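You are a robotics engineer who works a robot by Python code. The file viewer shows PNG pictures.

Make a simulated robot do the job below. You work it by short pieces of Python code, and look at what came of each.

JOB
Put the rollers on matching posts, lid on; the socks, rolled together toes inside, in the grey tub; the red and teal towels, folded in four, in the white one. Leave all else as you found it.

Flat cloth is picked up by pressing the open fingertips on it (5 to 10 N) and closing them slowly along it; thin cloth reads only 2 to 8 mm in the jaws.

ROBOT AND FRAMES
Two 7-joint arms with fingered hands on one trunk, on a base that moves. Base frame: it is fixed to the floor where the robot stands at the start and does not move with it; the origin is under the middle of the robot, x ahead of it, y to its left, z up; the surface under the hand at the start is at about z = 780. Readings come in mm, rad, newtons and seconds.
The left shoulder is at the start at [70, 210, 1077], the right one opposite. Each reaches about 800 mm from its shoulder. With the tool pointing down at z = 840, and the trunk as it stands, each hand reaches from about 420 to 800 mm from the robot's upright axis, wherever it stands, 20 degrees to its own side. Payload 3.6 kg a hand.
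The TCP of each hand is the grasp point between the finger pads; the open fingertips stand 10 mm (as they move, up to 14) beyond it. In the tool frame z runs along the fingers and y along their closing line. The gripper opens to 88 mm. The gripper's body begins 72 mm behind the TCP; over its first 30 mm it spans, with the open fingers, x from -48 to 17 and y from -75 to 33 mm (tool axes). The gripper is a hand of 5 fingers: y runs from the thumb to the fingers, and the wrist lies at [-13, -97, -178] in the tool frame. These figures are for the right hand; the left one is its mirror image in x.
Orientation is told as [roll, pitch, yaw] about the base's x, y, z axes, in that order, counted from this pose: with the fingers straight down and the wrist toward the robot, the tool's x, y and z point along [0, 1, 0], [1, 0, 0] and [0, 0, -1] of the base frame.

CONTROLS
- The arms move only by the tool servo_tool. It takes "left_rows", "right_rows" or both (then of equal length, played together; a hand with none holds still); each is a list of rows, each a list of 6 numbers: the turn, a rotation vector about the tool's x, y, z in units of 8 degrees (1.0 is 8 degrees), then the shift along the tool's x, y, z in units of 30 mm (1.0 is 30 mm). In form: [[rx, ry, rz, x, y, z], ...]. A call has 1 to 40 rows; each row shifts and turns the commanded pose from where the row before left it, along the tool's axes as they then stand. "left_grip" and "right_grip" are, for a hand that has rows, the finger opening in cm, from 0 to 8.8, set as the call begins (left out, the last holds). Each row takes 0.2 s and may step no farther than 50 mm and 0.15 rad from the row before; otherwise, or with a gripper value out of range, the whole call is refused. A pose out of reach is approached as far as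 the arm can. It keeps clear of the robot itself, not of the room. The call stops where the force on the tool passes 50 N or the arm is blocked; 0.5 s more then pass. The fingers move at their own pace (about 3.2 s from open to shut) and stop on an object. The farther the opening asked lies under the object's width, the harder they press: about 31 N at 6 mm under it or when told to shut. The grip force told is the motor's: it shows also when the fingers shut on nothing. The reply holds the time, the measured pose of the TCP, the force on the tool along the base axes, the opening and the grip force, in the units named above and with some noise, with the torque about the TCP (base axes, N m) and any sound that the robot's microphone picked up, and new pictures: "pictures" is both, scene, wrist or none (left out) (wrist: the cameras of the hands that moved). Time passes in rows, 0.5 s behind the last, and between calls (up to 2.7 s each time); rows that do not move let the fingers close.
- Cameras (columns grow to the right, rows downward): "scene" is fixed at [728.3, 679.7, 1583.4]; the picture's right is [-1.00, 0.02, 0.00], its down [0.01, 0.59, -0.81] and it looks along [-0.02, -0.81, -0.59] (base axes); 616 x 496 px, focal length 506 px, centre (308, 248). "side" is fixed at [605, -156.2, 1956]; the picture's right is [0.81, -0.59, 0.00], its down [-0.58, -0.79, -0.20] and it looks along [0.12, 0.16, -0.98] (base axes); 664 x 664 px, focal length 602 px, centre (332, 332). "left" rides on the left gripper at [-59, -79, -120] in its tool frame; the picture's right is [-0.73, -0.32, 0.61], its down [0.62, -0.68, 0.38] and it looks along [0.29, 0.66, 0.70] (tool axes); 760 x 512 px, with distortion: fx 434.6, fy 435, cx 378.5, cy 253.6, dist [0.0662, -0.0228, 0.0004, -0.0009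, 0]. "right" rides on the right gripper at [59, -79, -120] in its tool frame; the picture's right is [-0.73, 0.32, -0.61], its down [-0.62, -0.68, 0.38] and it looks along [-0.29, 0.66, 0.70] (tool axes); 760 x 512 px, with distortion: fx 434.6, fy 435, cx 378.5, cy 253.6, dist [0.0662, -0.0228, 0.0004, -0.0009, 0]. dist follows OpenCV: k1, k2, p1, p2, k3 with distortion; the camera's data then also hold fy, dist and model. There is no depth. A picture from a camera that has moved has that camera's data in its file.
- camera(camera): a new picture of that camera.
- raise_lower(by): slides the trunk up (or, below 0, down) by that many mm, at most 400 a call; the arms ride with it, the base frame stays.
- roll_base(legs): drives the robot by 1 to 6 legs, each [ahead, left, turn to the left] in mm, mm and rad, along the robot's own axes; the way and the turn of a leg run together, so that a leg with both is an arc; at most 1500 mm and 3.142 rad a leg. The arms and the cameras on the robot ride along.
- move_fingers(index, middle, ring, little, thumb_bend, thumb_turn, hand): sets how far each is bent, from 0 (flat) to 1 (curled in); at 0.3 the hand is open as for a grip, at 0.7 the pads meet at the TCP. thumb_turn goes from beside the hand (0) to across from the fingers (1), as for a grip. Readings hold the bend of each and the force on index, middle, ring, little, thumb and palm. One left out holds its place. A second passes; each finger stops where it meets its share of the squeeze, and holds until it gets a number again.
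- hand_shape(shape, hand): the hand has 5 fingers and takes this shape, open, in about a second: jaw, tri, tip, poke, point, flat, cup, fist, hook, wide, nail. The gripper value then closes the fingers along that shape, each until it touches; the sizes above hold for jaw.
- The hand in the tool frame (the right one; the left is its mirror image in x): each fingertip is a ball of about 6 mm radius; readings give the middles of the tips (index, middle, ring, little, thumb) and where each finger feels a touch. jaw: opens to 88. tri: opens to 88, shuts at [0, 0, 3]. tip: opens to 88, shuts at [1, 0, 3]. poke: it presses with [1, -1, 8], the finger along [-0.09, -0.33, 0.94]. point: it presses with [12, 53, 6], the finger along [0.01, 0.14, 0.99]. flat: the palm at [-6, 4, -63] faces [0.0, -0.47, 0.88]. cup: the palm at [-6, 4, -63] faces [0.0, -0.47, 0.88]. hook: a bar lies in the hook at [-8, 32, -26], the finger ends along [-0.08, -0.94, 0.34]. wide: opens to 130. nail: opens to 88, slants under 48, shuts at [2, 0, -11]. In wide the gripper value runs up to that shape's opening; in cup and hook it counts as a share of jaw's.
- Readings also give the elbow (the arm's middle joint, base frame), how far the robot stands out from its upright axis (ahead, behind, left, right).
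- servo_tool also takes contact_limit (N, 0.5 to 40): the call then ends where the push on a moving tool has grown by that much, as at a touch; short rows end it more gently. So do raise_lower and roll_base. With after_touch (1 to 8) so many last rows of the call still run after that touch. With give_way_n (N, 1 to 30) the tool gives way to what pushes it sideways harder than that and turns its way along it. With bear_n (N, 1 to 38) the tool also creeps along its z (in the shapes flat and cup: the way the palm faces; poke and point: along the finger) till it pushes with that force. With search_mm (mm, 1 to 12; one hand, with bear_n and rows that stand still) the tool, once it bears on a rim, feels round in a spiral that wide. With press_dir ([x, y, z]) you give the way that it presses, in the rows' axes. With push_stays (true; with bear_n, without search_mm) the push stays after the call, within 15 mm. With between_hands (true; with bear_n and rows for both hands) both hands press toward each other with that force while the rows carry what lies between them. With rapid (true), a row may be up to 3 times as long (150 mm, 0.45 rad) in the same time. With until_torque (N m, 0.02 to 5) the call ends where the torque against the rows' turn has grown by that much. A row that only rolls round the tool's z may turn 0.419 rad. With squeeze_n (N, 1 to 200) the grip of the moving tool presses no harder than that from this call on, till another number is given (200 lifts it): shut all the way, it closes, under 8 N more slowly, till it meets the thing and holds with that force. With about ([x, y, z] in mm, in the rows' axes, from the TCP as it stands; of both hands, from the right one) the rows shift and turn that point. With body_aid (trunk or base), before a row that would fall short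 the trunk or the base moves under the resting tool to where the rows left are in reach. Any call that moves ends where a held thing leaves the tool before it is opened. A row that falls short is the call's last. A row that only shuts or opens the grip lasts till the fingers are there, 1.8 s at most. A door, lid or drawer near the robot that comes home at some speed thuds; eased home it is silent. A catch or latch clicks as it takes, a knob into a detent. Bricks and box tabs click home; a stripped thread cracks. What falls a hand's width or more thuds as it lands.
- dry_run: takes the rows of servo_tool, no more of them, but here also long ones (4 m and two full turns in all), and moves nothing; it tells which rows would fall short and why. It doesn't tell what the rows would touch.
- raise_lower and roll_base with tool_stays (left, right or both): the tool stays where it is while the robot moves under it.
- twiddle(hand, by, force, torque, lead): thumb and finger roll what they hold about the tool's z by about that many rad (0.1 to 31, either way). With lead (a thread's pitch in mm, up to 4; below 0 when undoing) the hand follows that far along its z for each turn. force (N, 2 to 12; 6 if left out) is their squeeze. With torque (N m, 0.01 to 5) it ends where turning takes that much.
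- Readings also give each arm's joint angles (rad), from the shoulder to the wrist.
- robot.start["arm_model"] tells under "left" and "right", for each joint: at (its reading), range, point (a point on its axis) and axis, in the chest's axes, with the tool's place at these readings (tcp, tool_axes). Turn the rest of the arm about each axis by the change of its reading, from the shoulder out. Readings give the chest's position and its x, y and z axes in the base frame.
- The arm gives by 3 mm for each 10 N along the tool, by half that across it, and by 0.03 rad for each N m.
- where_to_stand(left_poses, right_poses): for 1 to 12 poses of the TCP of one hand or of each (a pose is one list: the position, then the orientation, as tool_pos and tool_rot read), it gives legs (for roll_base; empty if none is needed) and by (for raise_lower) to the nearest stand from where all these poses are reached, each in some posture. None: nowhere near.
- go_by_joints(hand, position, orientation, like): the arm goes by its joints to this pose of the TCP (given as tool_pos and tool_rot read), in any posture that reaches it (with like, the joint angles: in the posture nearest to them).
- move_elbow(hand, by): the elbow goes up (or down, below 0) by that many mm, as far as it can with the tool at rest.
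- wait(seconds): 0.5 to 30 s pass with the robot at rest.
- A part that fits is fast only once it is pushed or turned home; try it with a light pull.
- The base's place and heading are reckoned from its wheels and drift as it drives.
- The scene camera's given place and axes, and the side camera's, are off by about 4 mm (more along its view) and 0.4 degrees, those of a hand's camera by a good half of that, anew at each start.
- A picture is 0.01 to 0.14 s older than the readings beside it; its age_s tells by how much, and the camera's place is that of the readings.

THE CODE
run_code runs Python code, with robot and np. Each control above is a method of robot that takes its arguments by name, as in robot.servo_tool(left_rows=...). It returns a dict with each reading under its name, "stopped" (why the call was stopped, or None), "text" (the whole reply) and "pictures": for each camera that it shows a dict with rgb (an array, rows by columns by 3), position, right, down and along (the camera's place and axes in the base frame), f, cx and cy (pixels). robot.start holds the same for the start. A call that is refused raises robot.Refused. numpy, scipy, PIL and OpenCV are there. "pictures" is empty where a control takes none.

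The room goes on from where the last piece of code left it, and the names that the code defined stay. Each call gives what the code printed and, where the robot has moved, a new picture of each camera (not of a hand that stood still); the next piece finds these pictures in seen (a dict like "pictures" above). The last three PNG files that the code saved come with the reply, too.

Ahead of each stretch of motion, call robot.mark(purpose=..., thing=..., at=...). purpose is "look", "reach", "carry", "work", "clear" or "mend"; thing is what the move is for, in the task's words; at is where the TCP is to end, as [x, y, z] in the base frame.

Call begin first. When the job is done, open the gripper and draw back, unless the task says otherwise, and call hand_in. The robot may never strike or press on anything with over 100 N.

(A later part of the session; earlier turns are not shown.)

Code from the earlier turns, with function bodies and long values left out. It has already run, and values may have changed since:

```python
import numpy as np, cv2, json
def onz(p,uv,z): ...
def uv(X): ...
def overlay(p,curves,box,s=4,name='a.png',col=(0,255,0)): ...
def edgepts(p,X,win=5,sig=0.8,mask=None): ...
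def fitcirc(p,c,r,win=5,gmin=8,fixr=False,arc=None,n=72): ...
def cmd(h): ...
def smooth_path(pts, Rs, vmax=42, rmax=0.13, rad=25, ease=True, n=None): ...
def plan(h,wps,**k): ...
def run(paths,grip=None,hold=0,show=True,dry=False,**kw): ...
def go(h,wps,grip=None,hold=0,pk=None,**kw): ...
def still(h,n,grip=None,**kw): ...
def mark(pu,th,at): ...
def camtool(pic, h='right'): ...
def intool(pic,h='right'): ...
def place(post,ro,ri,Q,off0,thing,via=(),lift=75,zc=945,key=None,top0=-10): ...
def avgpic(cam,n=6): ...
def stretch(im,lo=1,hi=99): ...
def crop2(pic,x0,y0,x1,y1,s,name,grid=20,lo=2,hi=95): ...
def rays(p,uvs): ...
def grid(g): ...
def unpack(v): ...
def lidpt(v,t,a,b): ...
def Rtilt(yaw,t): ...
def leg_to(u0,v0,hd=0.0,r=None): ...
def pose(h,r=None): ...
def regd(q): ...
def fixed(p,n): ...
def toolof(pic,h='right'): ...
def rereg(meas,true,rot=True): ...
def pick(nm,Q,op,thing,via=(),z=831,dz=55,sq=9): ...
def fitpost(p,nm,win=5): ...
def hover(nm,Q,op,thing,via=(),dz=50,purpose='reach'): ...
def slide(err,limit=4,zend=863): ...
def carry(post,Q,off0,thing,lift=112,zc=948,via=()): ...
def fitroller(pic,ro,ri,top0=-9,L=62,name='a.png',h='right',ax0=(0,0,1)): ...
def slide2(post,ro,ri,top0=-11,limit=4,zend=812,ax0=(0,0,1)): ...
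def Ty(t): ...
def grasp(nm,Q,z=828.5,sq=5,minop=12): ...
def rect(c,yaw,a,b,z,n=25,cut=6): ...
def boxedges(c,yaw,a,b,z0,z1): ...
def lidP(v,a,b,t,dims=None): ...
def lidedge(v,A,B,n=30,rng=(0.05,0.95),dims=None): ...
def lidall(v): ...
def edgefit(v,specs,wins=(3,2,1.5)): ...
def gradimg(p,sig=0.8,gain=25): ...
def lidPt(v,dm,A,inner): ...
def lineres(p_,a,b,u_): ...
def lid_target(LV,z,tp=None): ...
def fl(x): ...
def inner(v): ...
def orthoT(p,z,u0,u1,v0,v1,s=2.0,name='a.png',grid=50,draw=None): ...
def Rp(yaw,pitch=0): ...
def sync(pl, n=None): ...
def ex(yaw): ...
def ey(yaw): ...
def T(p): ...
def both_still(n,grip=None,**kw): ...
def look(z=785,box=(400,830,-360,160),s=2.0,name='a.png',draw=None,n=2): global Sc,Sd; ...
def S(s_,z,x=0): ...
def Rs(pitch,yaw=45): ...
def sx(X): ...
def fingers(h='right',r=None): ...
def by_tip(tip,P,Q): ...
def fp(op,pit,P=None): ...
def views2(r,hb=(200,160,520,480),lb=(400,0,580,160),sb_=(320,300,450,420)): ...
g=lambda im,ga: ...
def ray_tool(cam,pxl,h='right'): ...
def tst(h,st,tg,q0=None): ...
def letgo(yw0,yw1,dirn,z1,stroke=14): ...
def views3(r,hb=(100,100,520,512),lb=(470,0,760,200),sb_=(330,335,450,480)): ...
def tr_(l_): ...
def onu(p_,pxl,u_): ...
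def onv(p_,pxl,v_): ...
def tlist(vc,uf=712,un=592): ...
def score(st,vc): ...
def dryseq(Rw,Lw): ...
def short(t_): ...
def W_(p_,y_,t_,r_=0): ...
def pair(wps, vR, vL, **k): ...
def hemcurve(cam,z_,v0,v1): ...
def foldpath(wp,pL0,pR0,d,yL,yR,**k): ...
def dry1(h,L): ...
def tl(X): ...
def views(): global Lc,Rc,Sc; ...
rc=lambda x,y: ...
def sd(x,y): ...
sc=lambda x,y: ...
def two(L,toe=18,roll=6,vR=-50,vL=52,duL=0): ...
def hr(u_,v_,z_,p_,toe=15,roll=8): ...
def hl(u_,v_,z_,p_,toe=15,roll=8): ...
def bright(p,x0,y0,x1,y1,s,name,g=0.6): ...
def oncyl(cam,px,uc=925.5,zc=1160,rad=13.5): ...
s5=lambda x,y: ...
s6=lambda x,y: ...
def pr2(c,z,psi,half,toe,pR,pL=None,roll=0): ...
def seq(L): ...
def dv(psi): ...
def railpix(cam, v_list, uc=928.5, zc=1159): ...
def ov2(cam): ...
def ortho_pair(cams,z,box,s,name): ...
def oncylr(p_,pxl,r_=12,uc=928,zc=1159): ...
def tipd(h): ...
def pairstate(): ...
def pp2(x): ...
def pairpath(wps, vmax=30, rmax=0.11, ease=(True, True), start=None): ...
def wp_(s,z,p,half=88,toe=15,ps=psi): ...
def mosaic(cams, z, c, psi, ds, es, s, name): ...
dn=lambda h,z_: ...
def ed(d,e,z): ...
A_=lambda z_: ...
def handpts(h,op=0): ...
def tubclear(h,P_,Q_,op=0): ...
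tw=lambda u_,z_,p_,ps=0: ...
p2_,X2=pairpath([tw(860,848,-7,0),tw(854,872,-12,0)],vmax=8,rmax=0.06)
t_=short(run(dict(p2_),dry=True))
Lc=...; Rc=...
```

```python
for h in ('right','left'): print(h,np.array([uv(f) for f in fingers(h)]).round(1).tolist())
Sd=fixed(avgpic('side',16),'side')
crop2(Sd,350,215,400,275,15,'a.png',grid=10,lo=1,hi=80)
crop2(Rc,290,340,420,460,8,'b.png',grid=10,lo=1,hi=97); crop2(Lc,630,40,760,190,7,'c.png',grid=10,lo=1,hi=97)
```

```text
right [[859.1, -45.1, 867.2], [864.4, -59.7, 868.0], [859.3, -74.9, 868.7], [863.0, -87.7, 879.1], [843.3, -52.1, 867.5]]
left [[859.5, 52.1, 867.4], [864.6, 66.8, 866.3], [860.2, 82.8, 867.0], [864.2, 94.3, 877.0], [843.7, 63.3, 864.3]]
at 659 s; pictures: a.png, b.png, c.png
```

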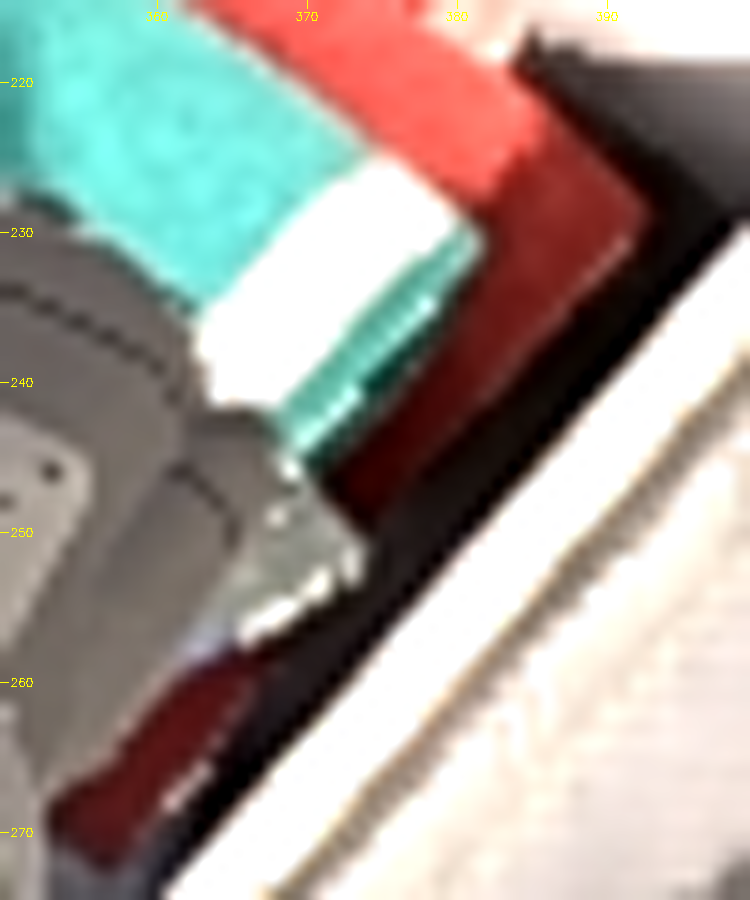

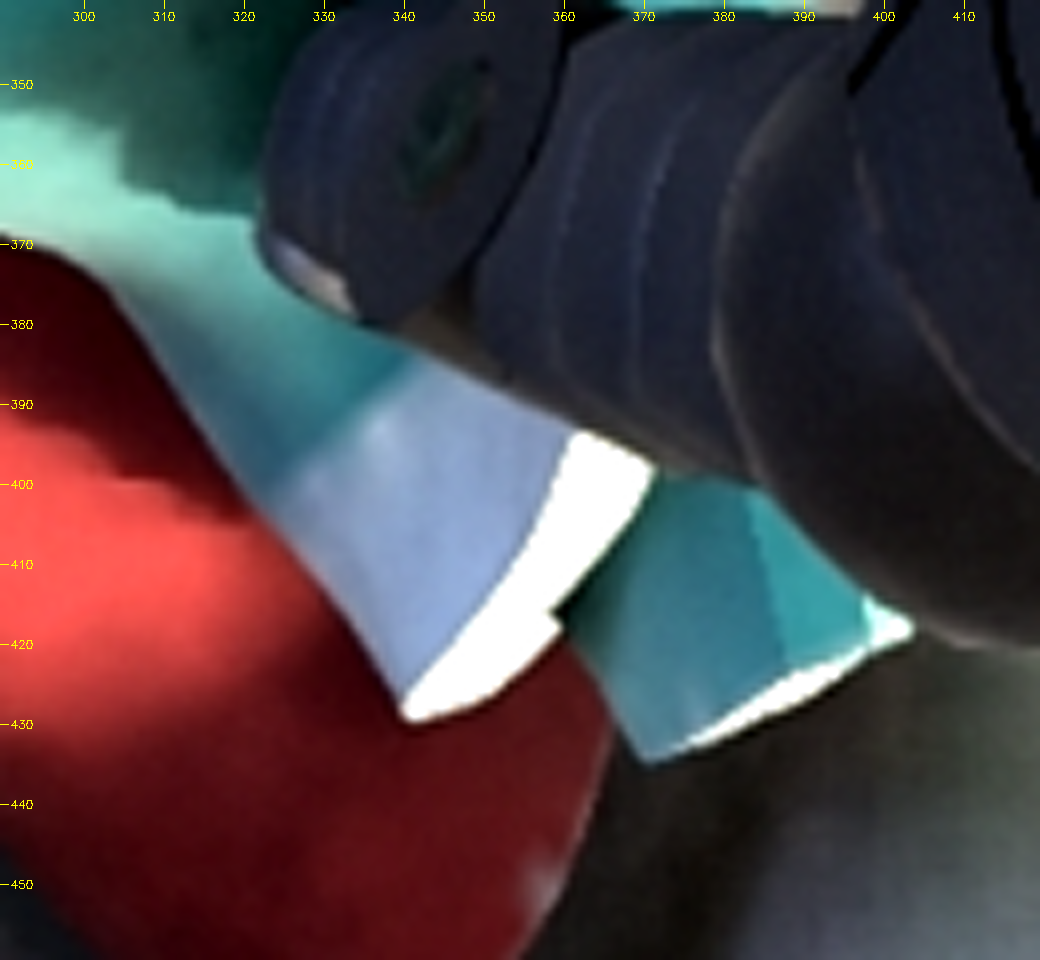

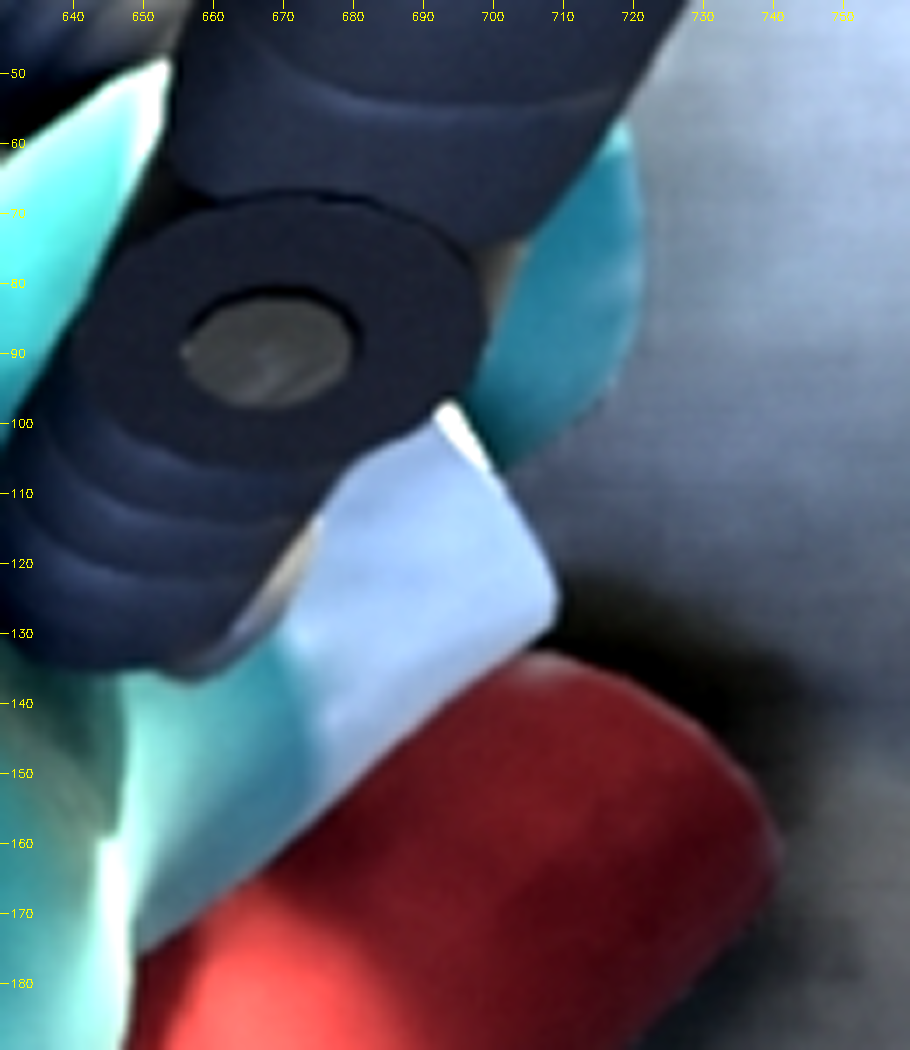

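```python
print('outer hem belly',tr_([(Rc,(340,429)),(Lc,(708.5,128))]))
print('inner hem belly',tr_([(Rc,(370.5,435)),(Lc,(719,90))]))
print('stripe belly',tr_([(Rc,(323,402)),(Lc,(676,153))]))
for px_ in [(374,252),(369.5,245.5),(365,257),(379,236.5),(381.8,230.5)]: print(px_,[uv(onz(Sd,px_,z_)).round(0).tolist() for z_ in (803,812,822)])
for px_ in [(359.5,417.5),(350,427),(361,393)]: print(px_,[uv(onz(Rc,px_,z_)).round(0).tolist() for z_ in (806,815,825,840)])
print('red front corner',tr_([(Rc,(330,480)),(Lc,(741,162))]))
print('red stripe front',tr_([(Rc,(208,358)),(Lc,(597,310))]), tr_([(Rc,(225,322)),(Lc,(577,272))]))
```

```text
outer hem belly (array([846.3, -73.8, 835. ]), [[-0.2, 0.2], [-0.3, -0.2]])
inner hem belly (array([846.4, -81.6, 845.3]), [[0.1, -0.1], [0.1, 0.1]])
stripe belly (array([851.4, -63.1, 831.8]), [[-0.6, 0.7], [-0.8, -0.5]])
(374, 252) [[907.0, -93.0, 803.0], [904.0, -94.0, 812.0], [901.0, -96.0, 822.0]]
(369.5, 245.5) [[912.0, -77.0, 803.0], [909.0, -79.0, 812.0], [906.0, -81.0, 822.0]]
(365, 257) [[887.0, -86.0, 803.0], [885.0, -87.0, 812.0], [882.0, -89.0, 822.0]]
(379, 236.5) [[939.0, -79.0, 803.0], [936.0, -81.0, 812.0], [933.0, -83.0, 822.0]]
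(381.8, 230.5) [[952.0, -75.0, 803.0], [949.0, -77.0, 812.0], [946.0, -79.0, 822.0]]
(359.5, 417.5) [[880.0, -88.0, 806.0], [873.0, -85.0, 815.0], [865.0, -82.0, 825.0], [853.0, -76.0, 840.0]]
(350, 427) [[873.0, -86.0, 806.0], [866.0, -83.0, 815.0], [858.0, -80.0, 825.0], [846.0, -75.0, 840.0]]
(361, 393) [[891.0, -82.0, 806.0], [884.0, -79.0, 815.0], [875.0, -76.0, 825.0], [861.0, -72.0, 840.0]]
red front corner (array([858.6, -97.1, 787.2]), [[-0.8, 1.0], [-1.2, -0.6]])
red stripe front (array([880.2, -15.1, 750. ]), [[-1.5, 1.4], [-1.6, -1.3]]) (array([864.3, -11.7, 805.6]), [[-0.5, 0.5], [-0.5, -0.4]])
at 659 s; pictures: none, as the robot has not moved
```

```python
p2_,X2=pairpath([tw(860,852,-15,0),tw(868,841,-21,0),tw(881,838,-29,0)],vmax=7,rmax=0.05)
t_=short(run(dict(p2_),dry=True)); print(len(X2),t_)
def handpts(h,op=0):
    sx=1 if h=='right' else -1; P_=[]
    for f in [(-48,33,-72),(-48,-20,-72),(-48,-75,-102),(17,-75,-102),(-44,8+op/2,-10),(-46,25+op/2,-35),(0,-19-op/2,5),(10,-35-op/2*0.6,-30),(-10,-35-op/2*0.6,-30),(12,-50-op/8,-50),(12,-57,-70),(-20,-57,-70),(5,14+op/2,5),(5,40+op/3,-35),(59,-95,-120),(-13,-140,-178)]: P_.append((f[0]*sx,f[1],f[2]))
    return np.array(P_,float)
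print([ (X2[i].round(0)[[0,2,6]].tolist(),[tubclear(h,*p2_[h][i])[0] for h in ('right','left')]) for i in range(0,len(X2),2)])
print('end',[tubclear(h,*p2_[h][-1]) for h in ('right','left')],[tubclear(h,*p2_[h][-1],58) for h in ('right','left')])
ok_=t_.startswith('every row') and min(tubclear(h,*q)[0] for h in p2_ for q in p2_[h])>5
if ok_:
    mark('carry','teal towel',p2_['right'][-1][0])
    r=run(p2_,None)
    print({h:tipd(h) for h in ('right','left')})
    Lc=fixed(avgpic('left',3),'left'); Rc=fixed(avgpic('right',3),'right'); Sc=fixed(avgpic('scene',4),'scene')
    look(815,(760,1020,-140,160),3,'a.png',n=8); bright(Rc,0,0,560,512,2,'b.png',0.5); crop2(Sc,150,340,310,496,5,'c.png',grid=20,lo=1,hi=99)
```

```text
10 every row is in reach
[([854.0, 869.0, -12.0], [21.1, 22.4]), ([858.0, 857.0, -14.0], [14.0, 15.9]), ([863.0, 846.0, -17.0], [13.1, 15.1]), ([870.0, 840.0, -23.0], [12.9, 14.4]), ([879.0, 838.0, -28.0], [12.6, 13.9])]
end [(12.6, [896.0, -95.0, 848.0]), (12.6, [798.0, 73.0, 872.0])] [(12.6, [798.0, -68.0, 872.0]), (12.6, [798.0, 73.0, 872.0])]
  err right [-0.9  0.2 -0.6] [ 0.  0. -0.] rows 10
  err left [ 0.1  1.8 -2.1] [0.1 0.3 0.4] rows 10
t 661.5 stopped None
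  right uv [880.2 -52.9 837.4] rpyT [  4. -29.  15.] F [-1.5, 0.0, 0.6] open 1.7 gf 7.4 ff [0.0, 0.0, 0.0, 0.0, 0.0, 0.0]
  left uv [881.5  60.  835.9] rpyT [ -3.9 -28.7 -14.7] F [-1.2, -0.7, 0.2] open 0.0 gf 7.7 ff [0.0, 0.0, 0.0, 0.0, 0.1, 0.0]
  >> ["left joints allow a turn about the tool's z of: [1.222, -1.92]", "right joints allow a turn about the tool's z of: [1.396, -1.047]"]
{'right': [15.5, 17.1, 8.7], 'left': [18.8, 20.7, 11.5]}
at 662 s; pictures: scene, right, left, side, a.png, b.png, c.png
```

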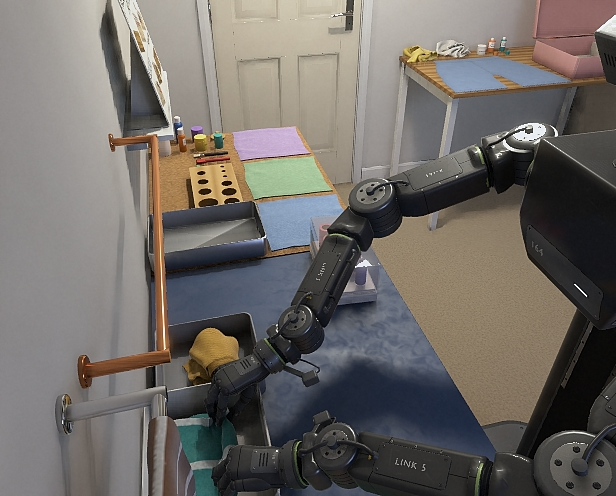

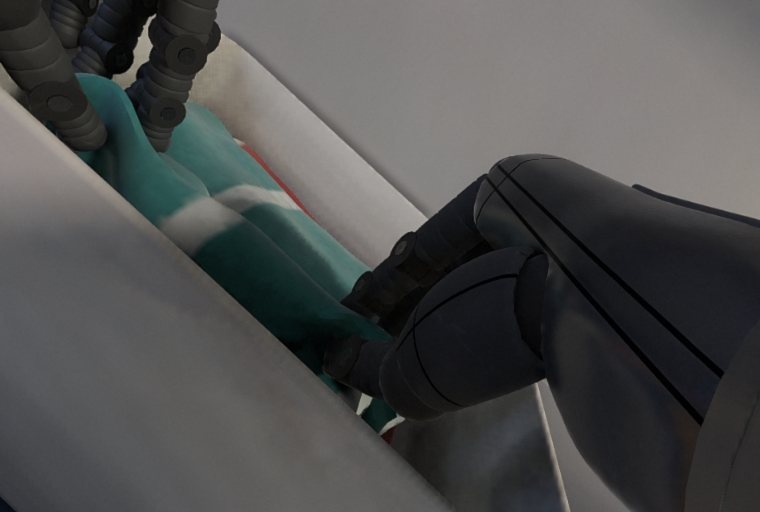

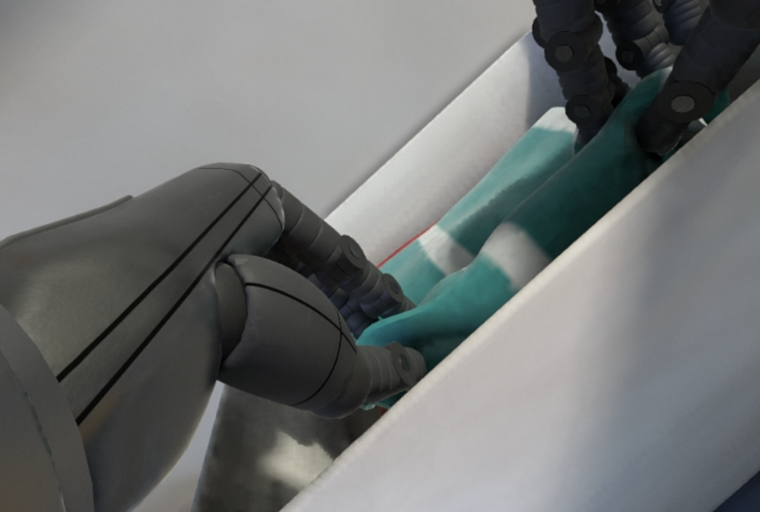

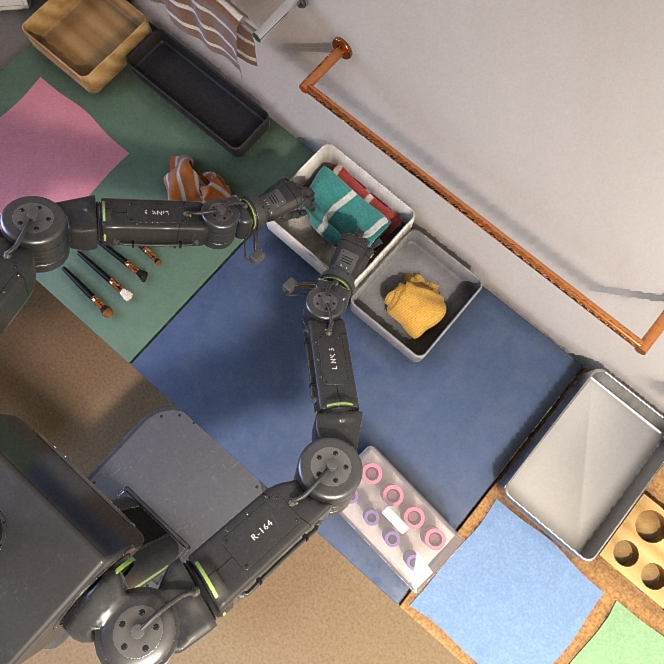

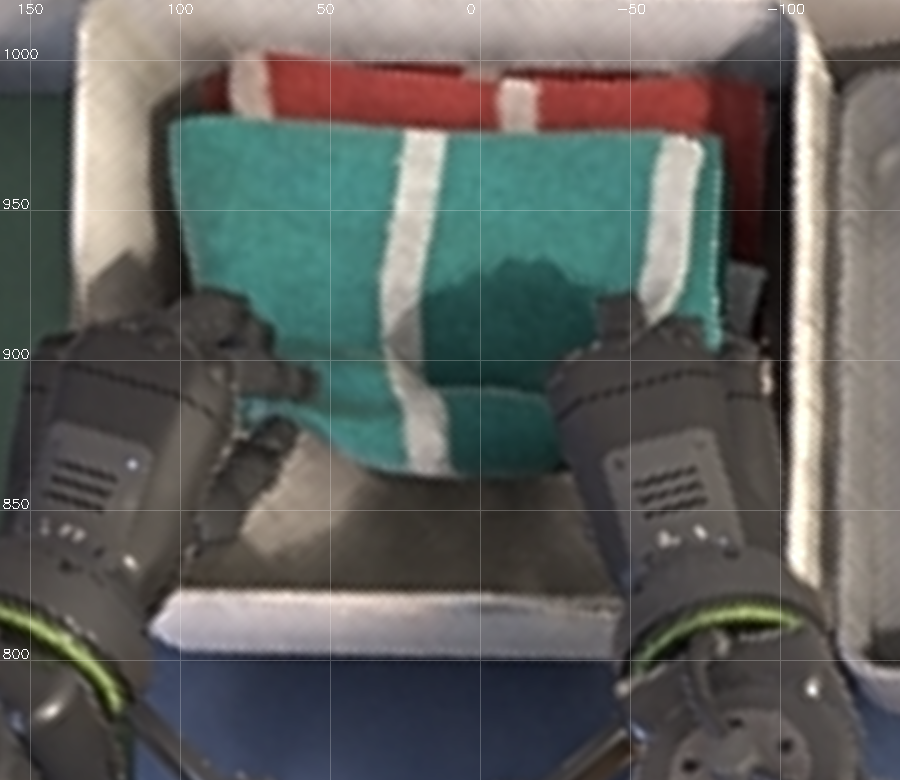

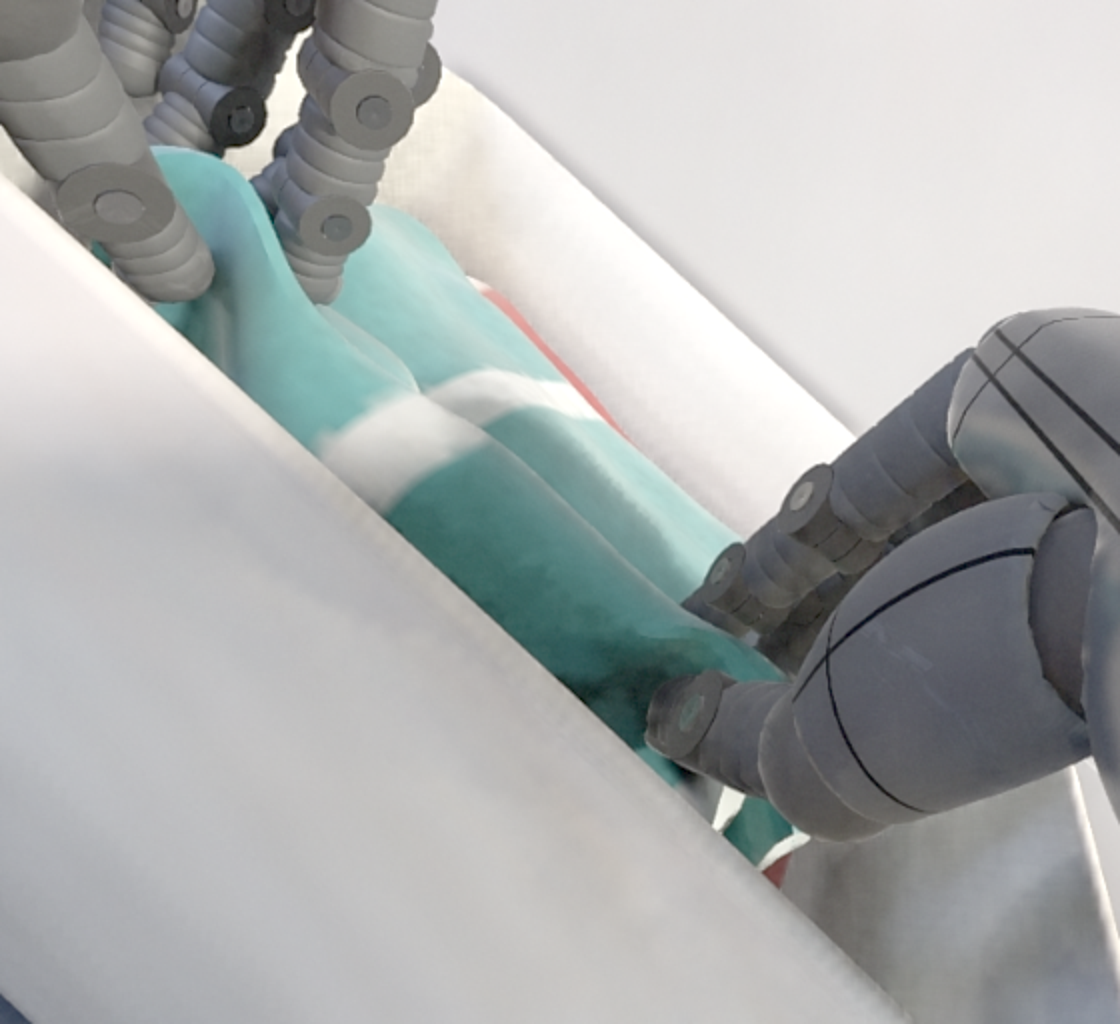

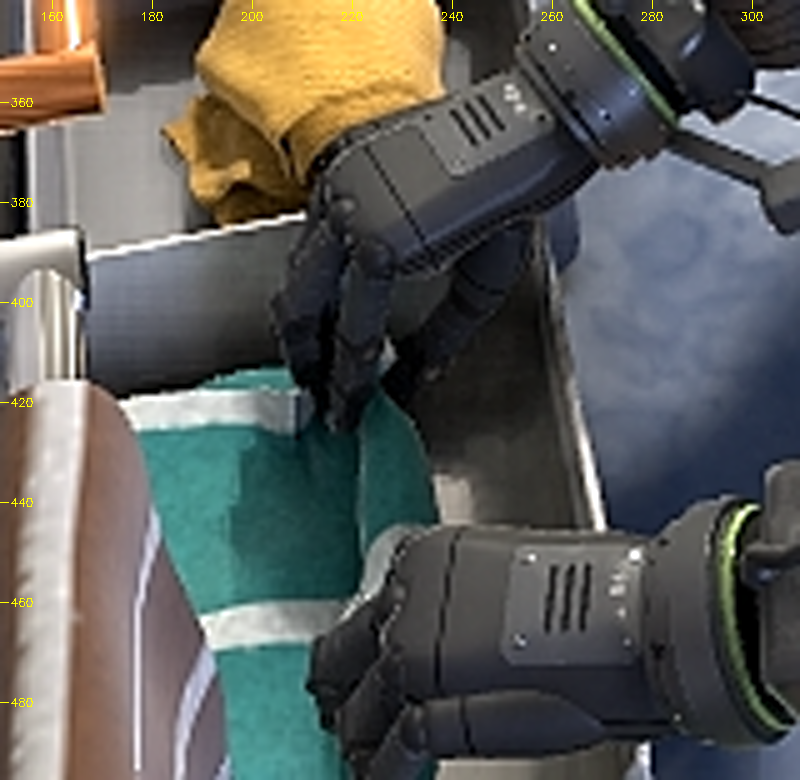

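```python
Sd=fixed(avgpic('side',10),'side')
ortho_pair([Sd,Lc,Rc],861,(770,1020,-130,140),2.2,'a.png')
for h in ('right','left'): print(h,np.array([uv(f) for f in fingers(h)]).round(1).tolist())
crop2(Sd,355,200,410,265,14,'b.png',grid=10,lo=1,hi=80)
```

```text
right [[886.0, -45.6, 835.5], [891.1, -60.2, 836.6], [886.3, -75.4, 834.7], [887.2, -88.9, 844.7], [871.8, -52.2, 831.4]]
left [[887.4, 51.5, 834.7], [892.7, 65.9, 836.0], [887.1, 82.7, 834.6], [888.3, 95.3, 842.8], [872.9, 64.0, 827.1]]
at 662 s; pictures: a.png, b.png
```

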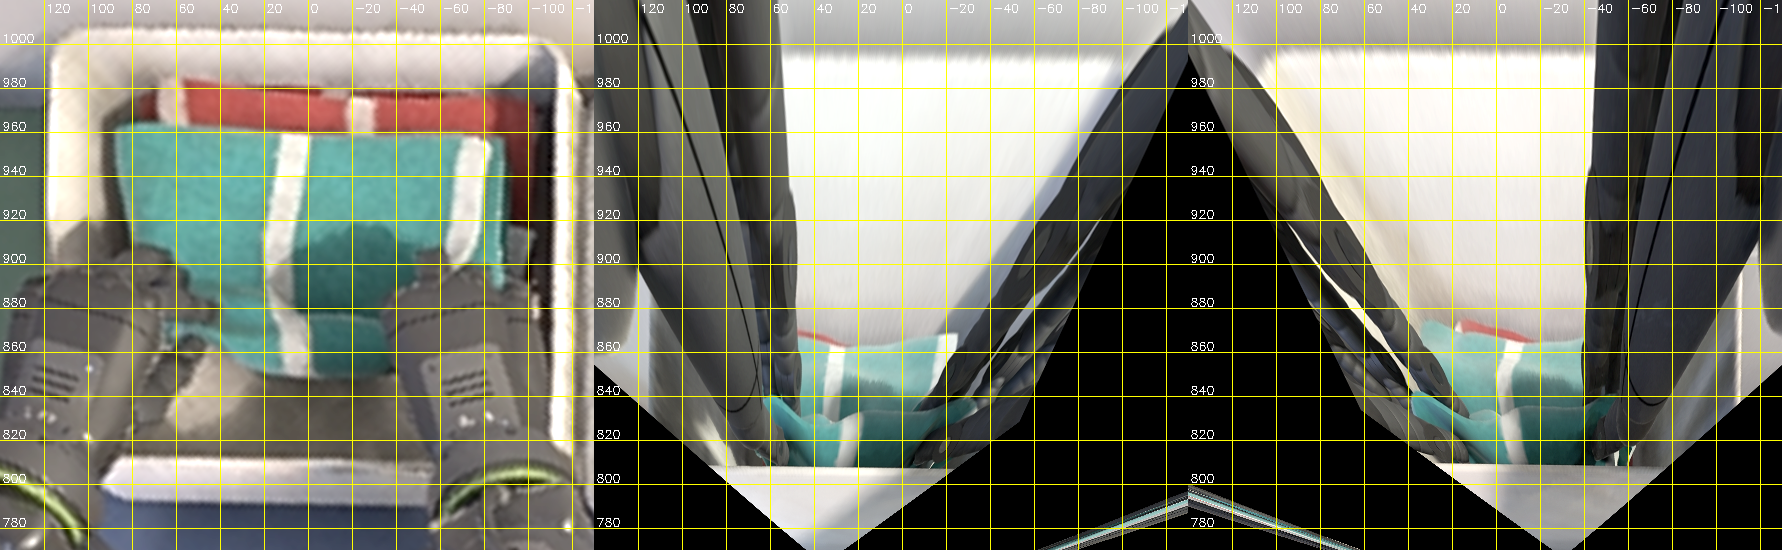

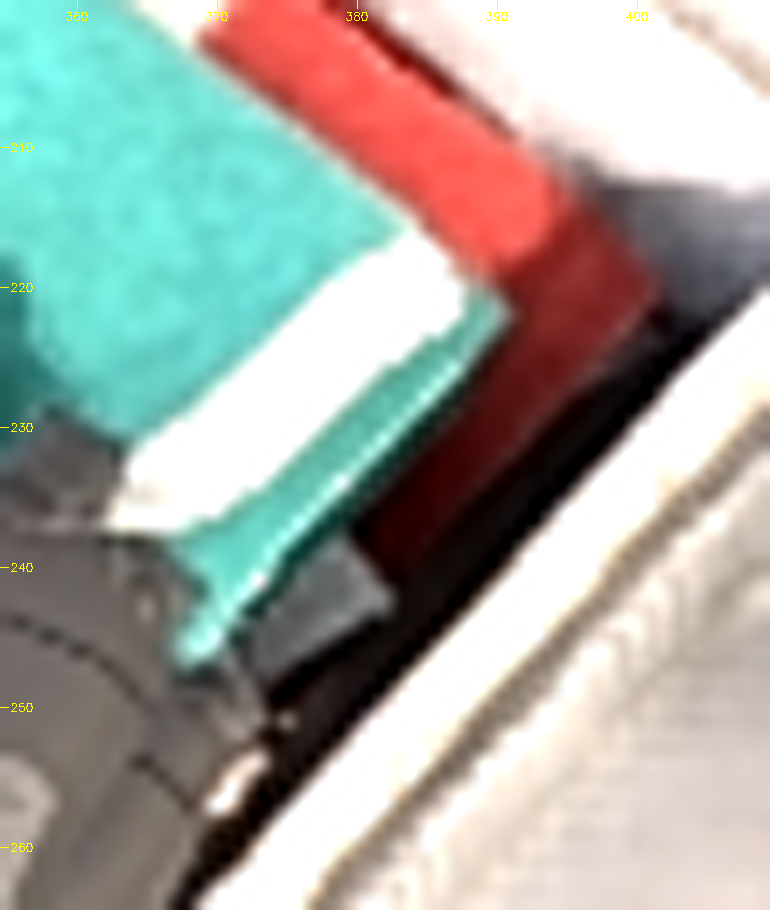

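```python
TUB=[810,1001,-109,114]
def tubclear(h,P_,Q_,op=0):
    X=np.array([uv(P_+Q_@p) for p in handpts(h,op)]); out=[]
    for x in X:
        du=min(x[0]-TUB[0],TUB[1]-x[0]); dv_=min(x[1]-TUB[2],TUB[3]-x[1]); m=min(du,dv_)
        hor=m if m>0 else max(-m-4,0); out.append(np.hypot(hor,max(x[2]-861,0)) if (m>0 or x[2]>861) else -1)
    i=int(np.argmin(out)); return round(float(out[i]),1),X[i].round(0).tolist()
p2_,X2=pairpath([tw(880,850,-29,0),tw(868,857,-28,0),tw(855,859,-26,0)],vmax=5,rmax=0.05)
t_=short(run(dict(p2_),dry=True)); print(len(X2),t_)
print([ (X2[i].round(0)[[0,2,6]].tolist(),[tubclear(h,*p2_[h][i])[0] for h in ('right','left')]) for i in range(0,len(X2),2)])
print('end',[tubclear(h,*p2_[h][-1]) for h in ('right','left')])
ok_=t_.startswith('every row') and min(tubclear(h,*q)[0] for h in p2_ for q in p2_[h])>4
if ok_:
    mark('work','teal towel',p2_['right'][-1][0])
    r=run(p2_,None)
    print({h:tipd(h) for h in ('right','left')})
    Lc=fixed(avgpic('left',3),'left'); Rc=fixed(avgpic('right',3),'right'); Sc=fixed(avgpic('scene',4),'scene')
    look(815,(760,1020,-140,160),3,'a.png',n=8); bright(Rc,0,0,560,512,2,'b.png',0.5); crop2(Sd,350,200,410,270,13,'c.png',grid=10,lo=1,hi=80)
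```

```text
9 every row is in reach
[([881.0, 840.0, -29.0], [2.8, 2.8]), ([880.0, 850.0, -29.0], [9.6, 9.6]), ([872.0, 856.0, -28.0], [14.4, 14.4]), ([862.0, 858.0, -27.0], [10.8, 10.8]), ([855.0, 859.0, -26.0], [10.2, 10.2])]
end [(10.2, [810.0, -57.0, 871.0]), (10.2, [810.0, 62.0, 871.0])]
at 662 s; pictures: scene, side
```

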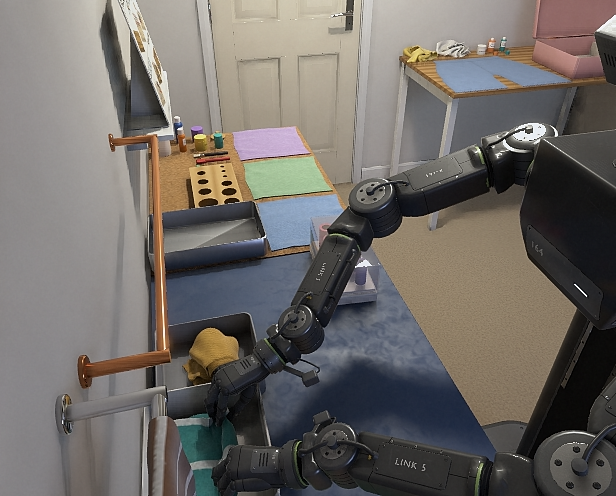

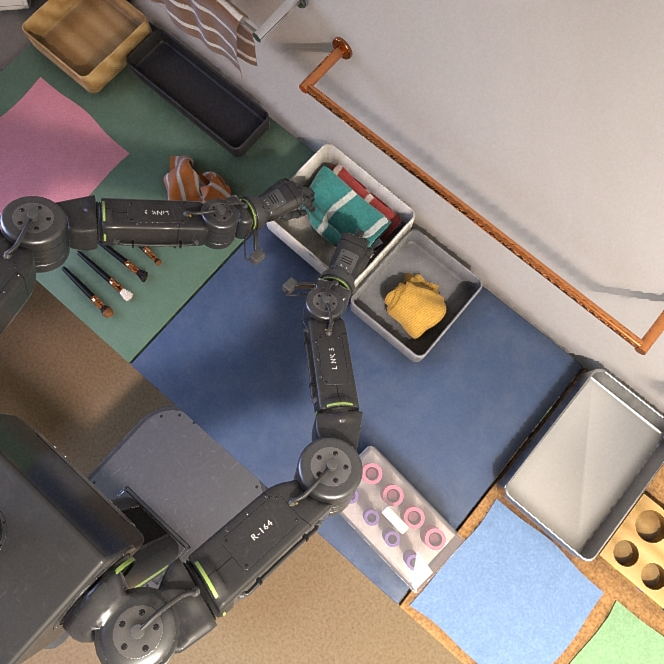

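```python
mark('work','teal towel',p2_['right'][-1][0])
r=run(p2_,None)
print({h:tipd(h) for h in ('right','left')})
Lc=fixed(avgpic('left',3),'left'); Rc=fixed(avgpic('right',3),'right'); Sc=fixed(avgpic('scene',4),'scene')
look(815,(760,1020,-140,160),3,'a.png',n=8); bright(Rc,0,0,560,512,2,'b.png',0.5); crop2(Sd,350,200,410,270,13,'c.png',grid=10,lo=1,hi=80)
```

```text
err right [-0.3  0.7 -0.5] [ 0.1  0.  -0.3] rows 9
  err left [-0.1  1.4 -2.7] [-0.  -0.   0.1] rows 9
t 663.9 stopped None
  right uv [854.9 -52.6 858.5] rpyT [  4.1 -26.   14.7] F [-0.5, 0.2, 0.2] open 1.7 gf 6.8 ff [0.0, 0.0, 0.1, 0.0, 0.1, 0.0]
  left uv [855.3  59.6 856.3] rpyT [ -4.  -26.  -14.9] F [0.0, -0.1, -0.3] open 0.0 gf 7.2 ff [0.0, 0.1, 0.0, 0.0, 0.1, 0.1]
  >> ["left joints allow a turn about the tool's z of: [1.571, -2.269]", "right joints allow a turn about the tool's z of: [1.745, -1.396]"]
{'right': [15.5, 17.1, 8.7], 'left': [18.8, 19.0, 11.5]}
at 664 s; pictures: scene, right, left, side, a.png, b.png, c.png
```

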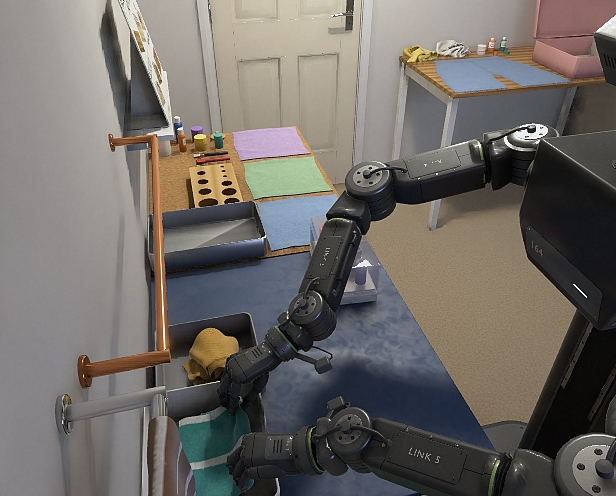

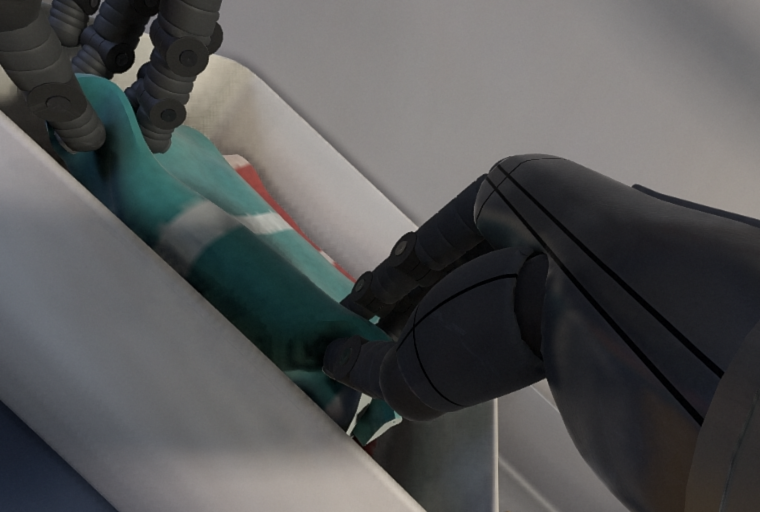

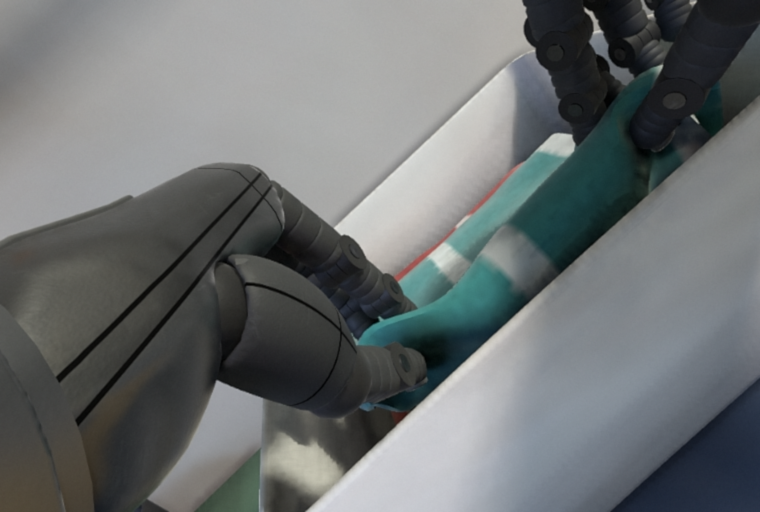

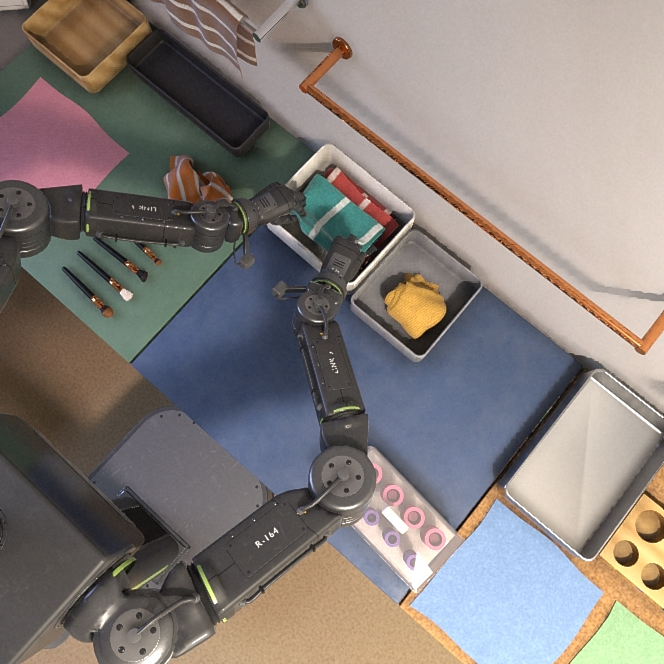

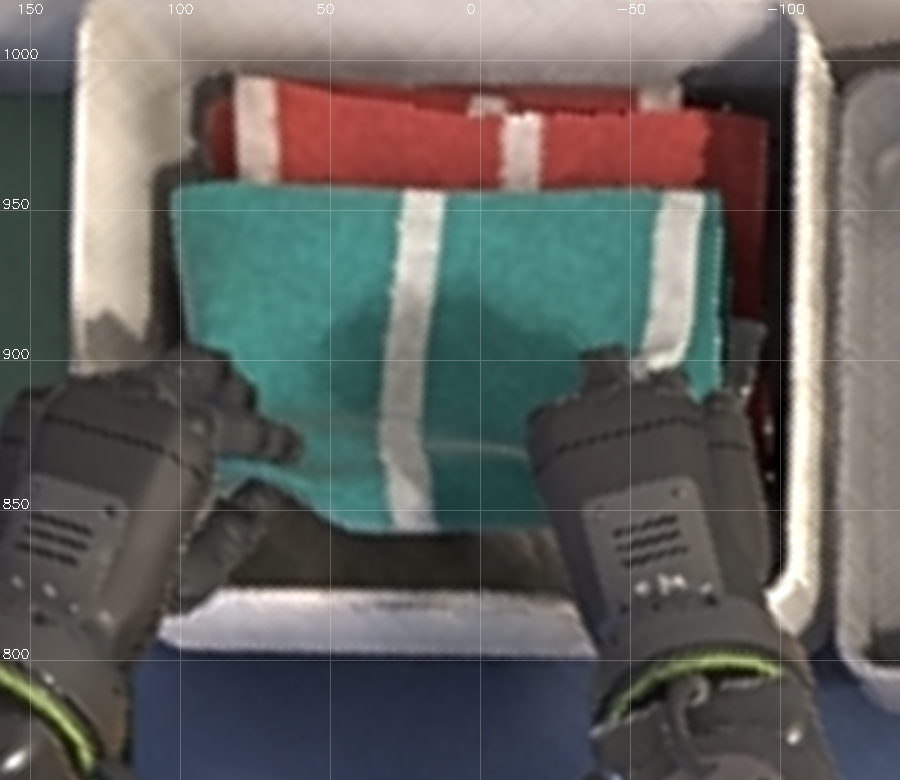

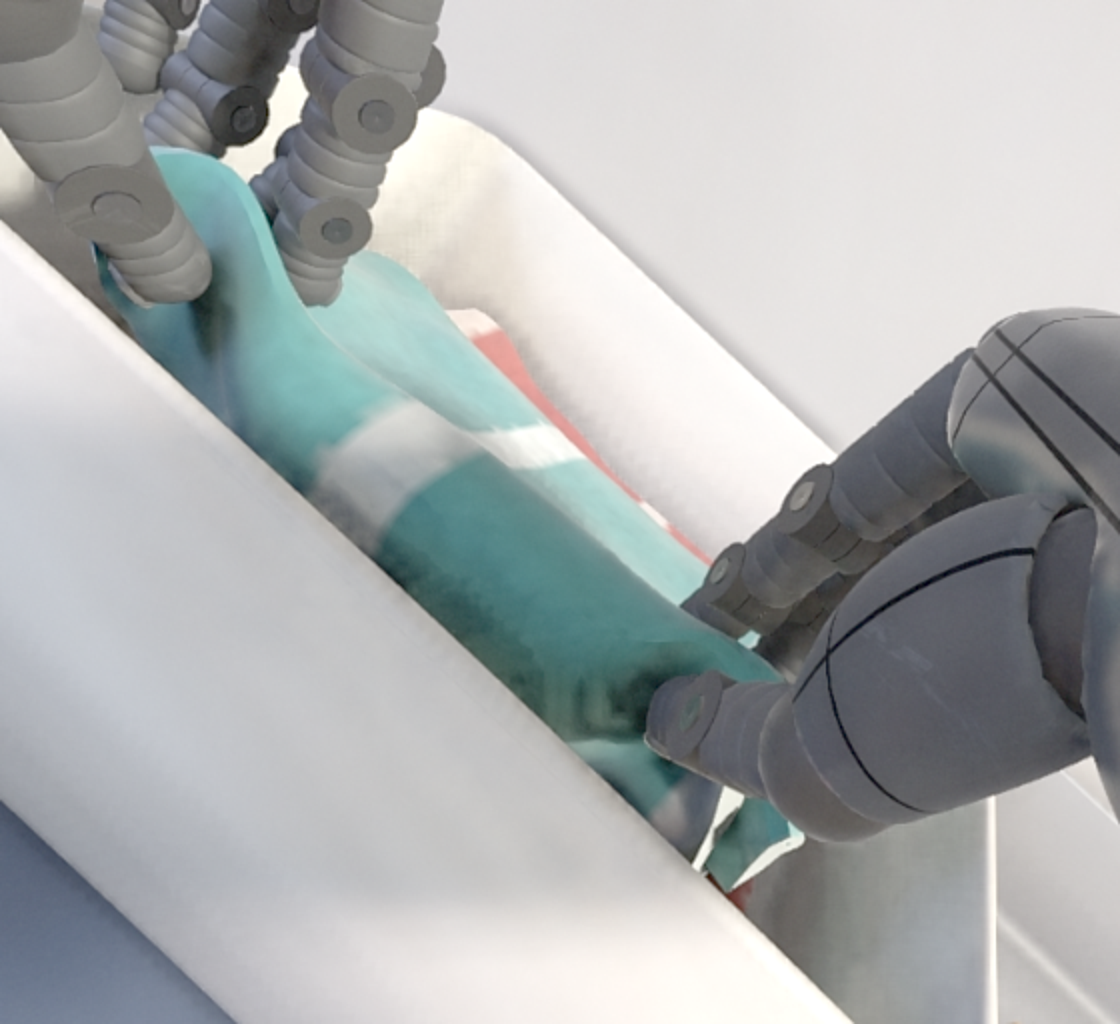

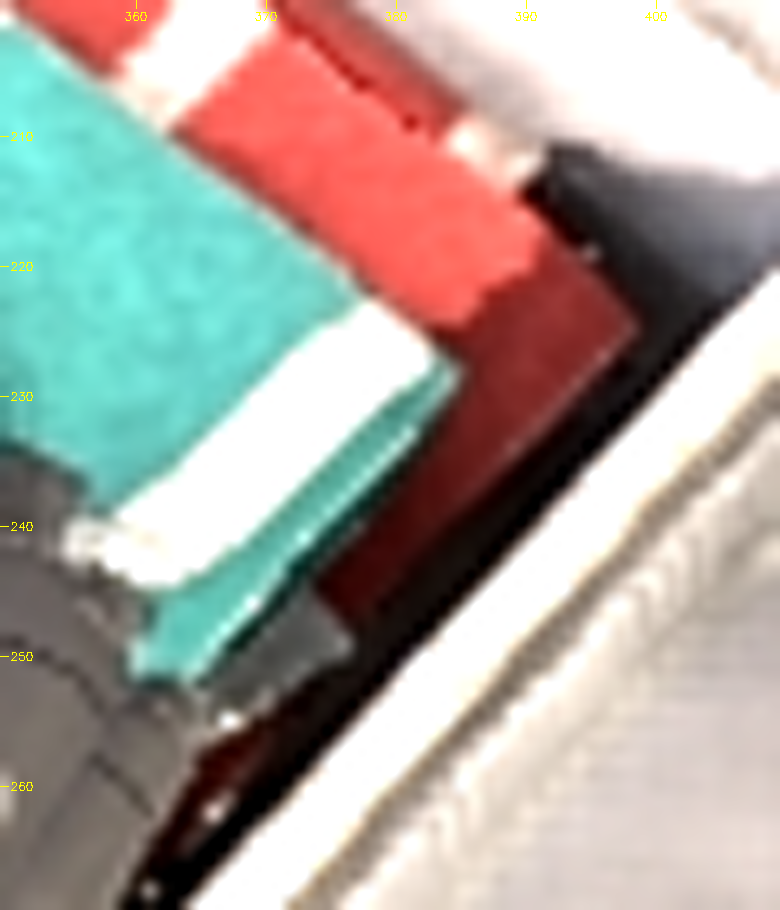

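```python
p2_,X2=pairpath([tw(868,878,-38,0),tw(882,899,-52,0)],vmax=9,rmax=0.07)
t_=short(run(dict(p2_),dry=True)); print(len(X2),t_)
print([ (X2[i].round(0)[[0,2,6]].tolist(),[tubclear(h,*p2_[h][i])[0] for h in ('right','left')]) for i in range(0,len(X2),2)])
p3_,X3=pairpath([tw(862,882,-50,0),tw(853,868,-36,0),tw(856,850,-15,0)],vmax=9,rmax=0.07,start=X2[-1])
print(short(run({h:p2_[h]+p3_[h] for h in p2_},dry=True)))
print([ (X3[i].round(0)[[0,2,6]].tolist(),[tubclear(h,*p3_[h][i])[0] for h in ('right','left')]) for i in range(0,len(X3),2)])
ok_=t_.startswith('every row') and min(tubclear(h,*q)[0] for h in p2_ for q in p2_[h])>4
if ok_:
    mark('mend','teal towel',p2_['right'][-1][0])
    r=run(p2_,None)
    print({h:tipd(h) for h in ('right','left')})
    Lc=fixed(avgpic('left',3),'left'); Rc=fixed(avgpic('right',3),'right'); Sc=fixed(avgpic('scene',4),'scene')
    look(812,(760,1020,-140,160),3,'a.png',n=8); crop2(Sc,150,340,310,496,5,'b.png',grid=20,lo=1,hi=99); crop2(Sd,345,200,410,270,13,'c.png',grid=10,lo=1,hi=80)
```

```text
8 every row is in reach
[([857.0, 862.0, -28.0], [11.8, 11.8]), ([865.0, 874.0, -35.0], [19.5, 19.5]), ([873.0, 885.0, -43.0], [27.8, 27.8]), ([880.0, 896.0, -50.0], [29.4, 29.4])]
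every row is in reach
[([878.0, 896.0, -52.0], [27.2, 27.2]), ([865.0, 885.0, -51.0], [18.6, 18.6]), ([856.0, 875.0, -44.0], [11.1, 11.1]), ([853.0, 869.0, -37.0], [10.4, 10.4]), ([853.0, 861.0, -29.0], [9.7, 9.7]), ([854.0, 855.0, -21.0], [9.8, 9.8]), ([856.0, 850.0, -15.0], [10.2, 10.2])]
  err right [-1.1  0.4 -1. ] [ 0.1  0.  -0.3] rows 8
  err left [-0.1  1.2 -2. ] [-0.3  0.1  0.1] rows 8
t 666.7 stopped None
  right uv [881.1 -52.7 898. ] rpyT [  4.2 -52.   14.6] F [-2.1, -0.5, 0.4] open 1.7 gf 7.9 ff [0.0, 0.0, 0.1, 0.1, 0.1, 0.0]
  left uv [882.2  59.5 897. ] rpyT [ -4.4 -51.9 -14.6] F [-0.8, -0.9, -1.1] open 0.0 gf 7.2 ff [0.0, 0.1, 0.0, 0.1, 0.1, 0.1]
  >> ["left joints allow a turn about the tool's z of: [0.175, -2.269]", "right joints allow a turn about the tool's z of: [2.967, -1.047]"]
{'right': [15.5, 17.1, 8.7], 'left': [17.1, 18.3, 9.8]}
at 667 s; pictures: scene, right, left, side, a.png, b.png, c.png
```

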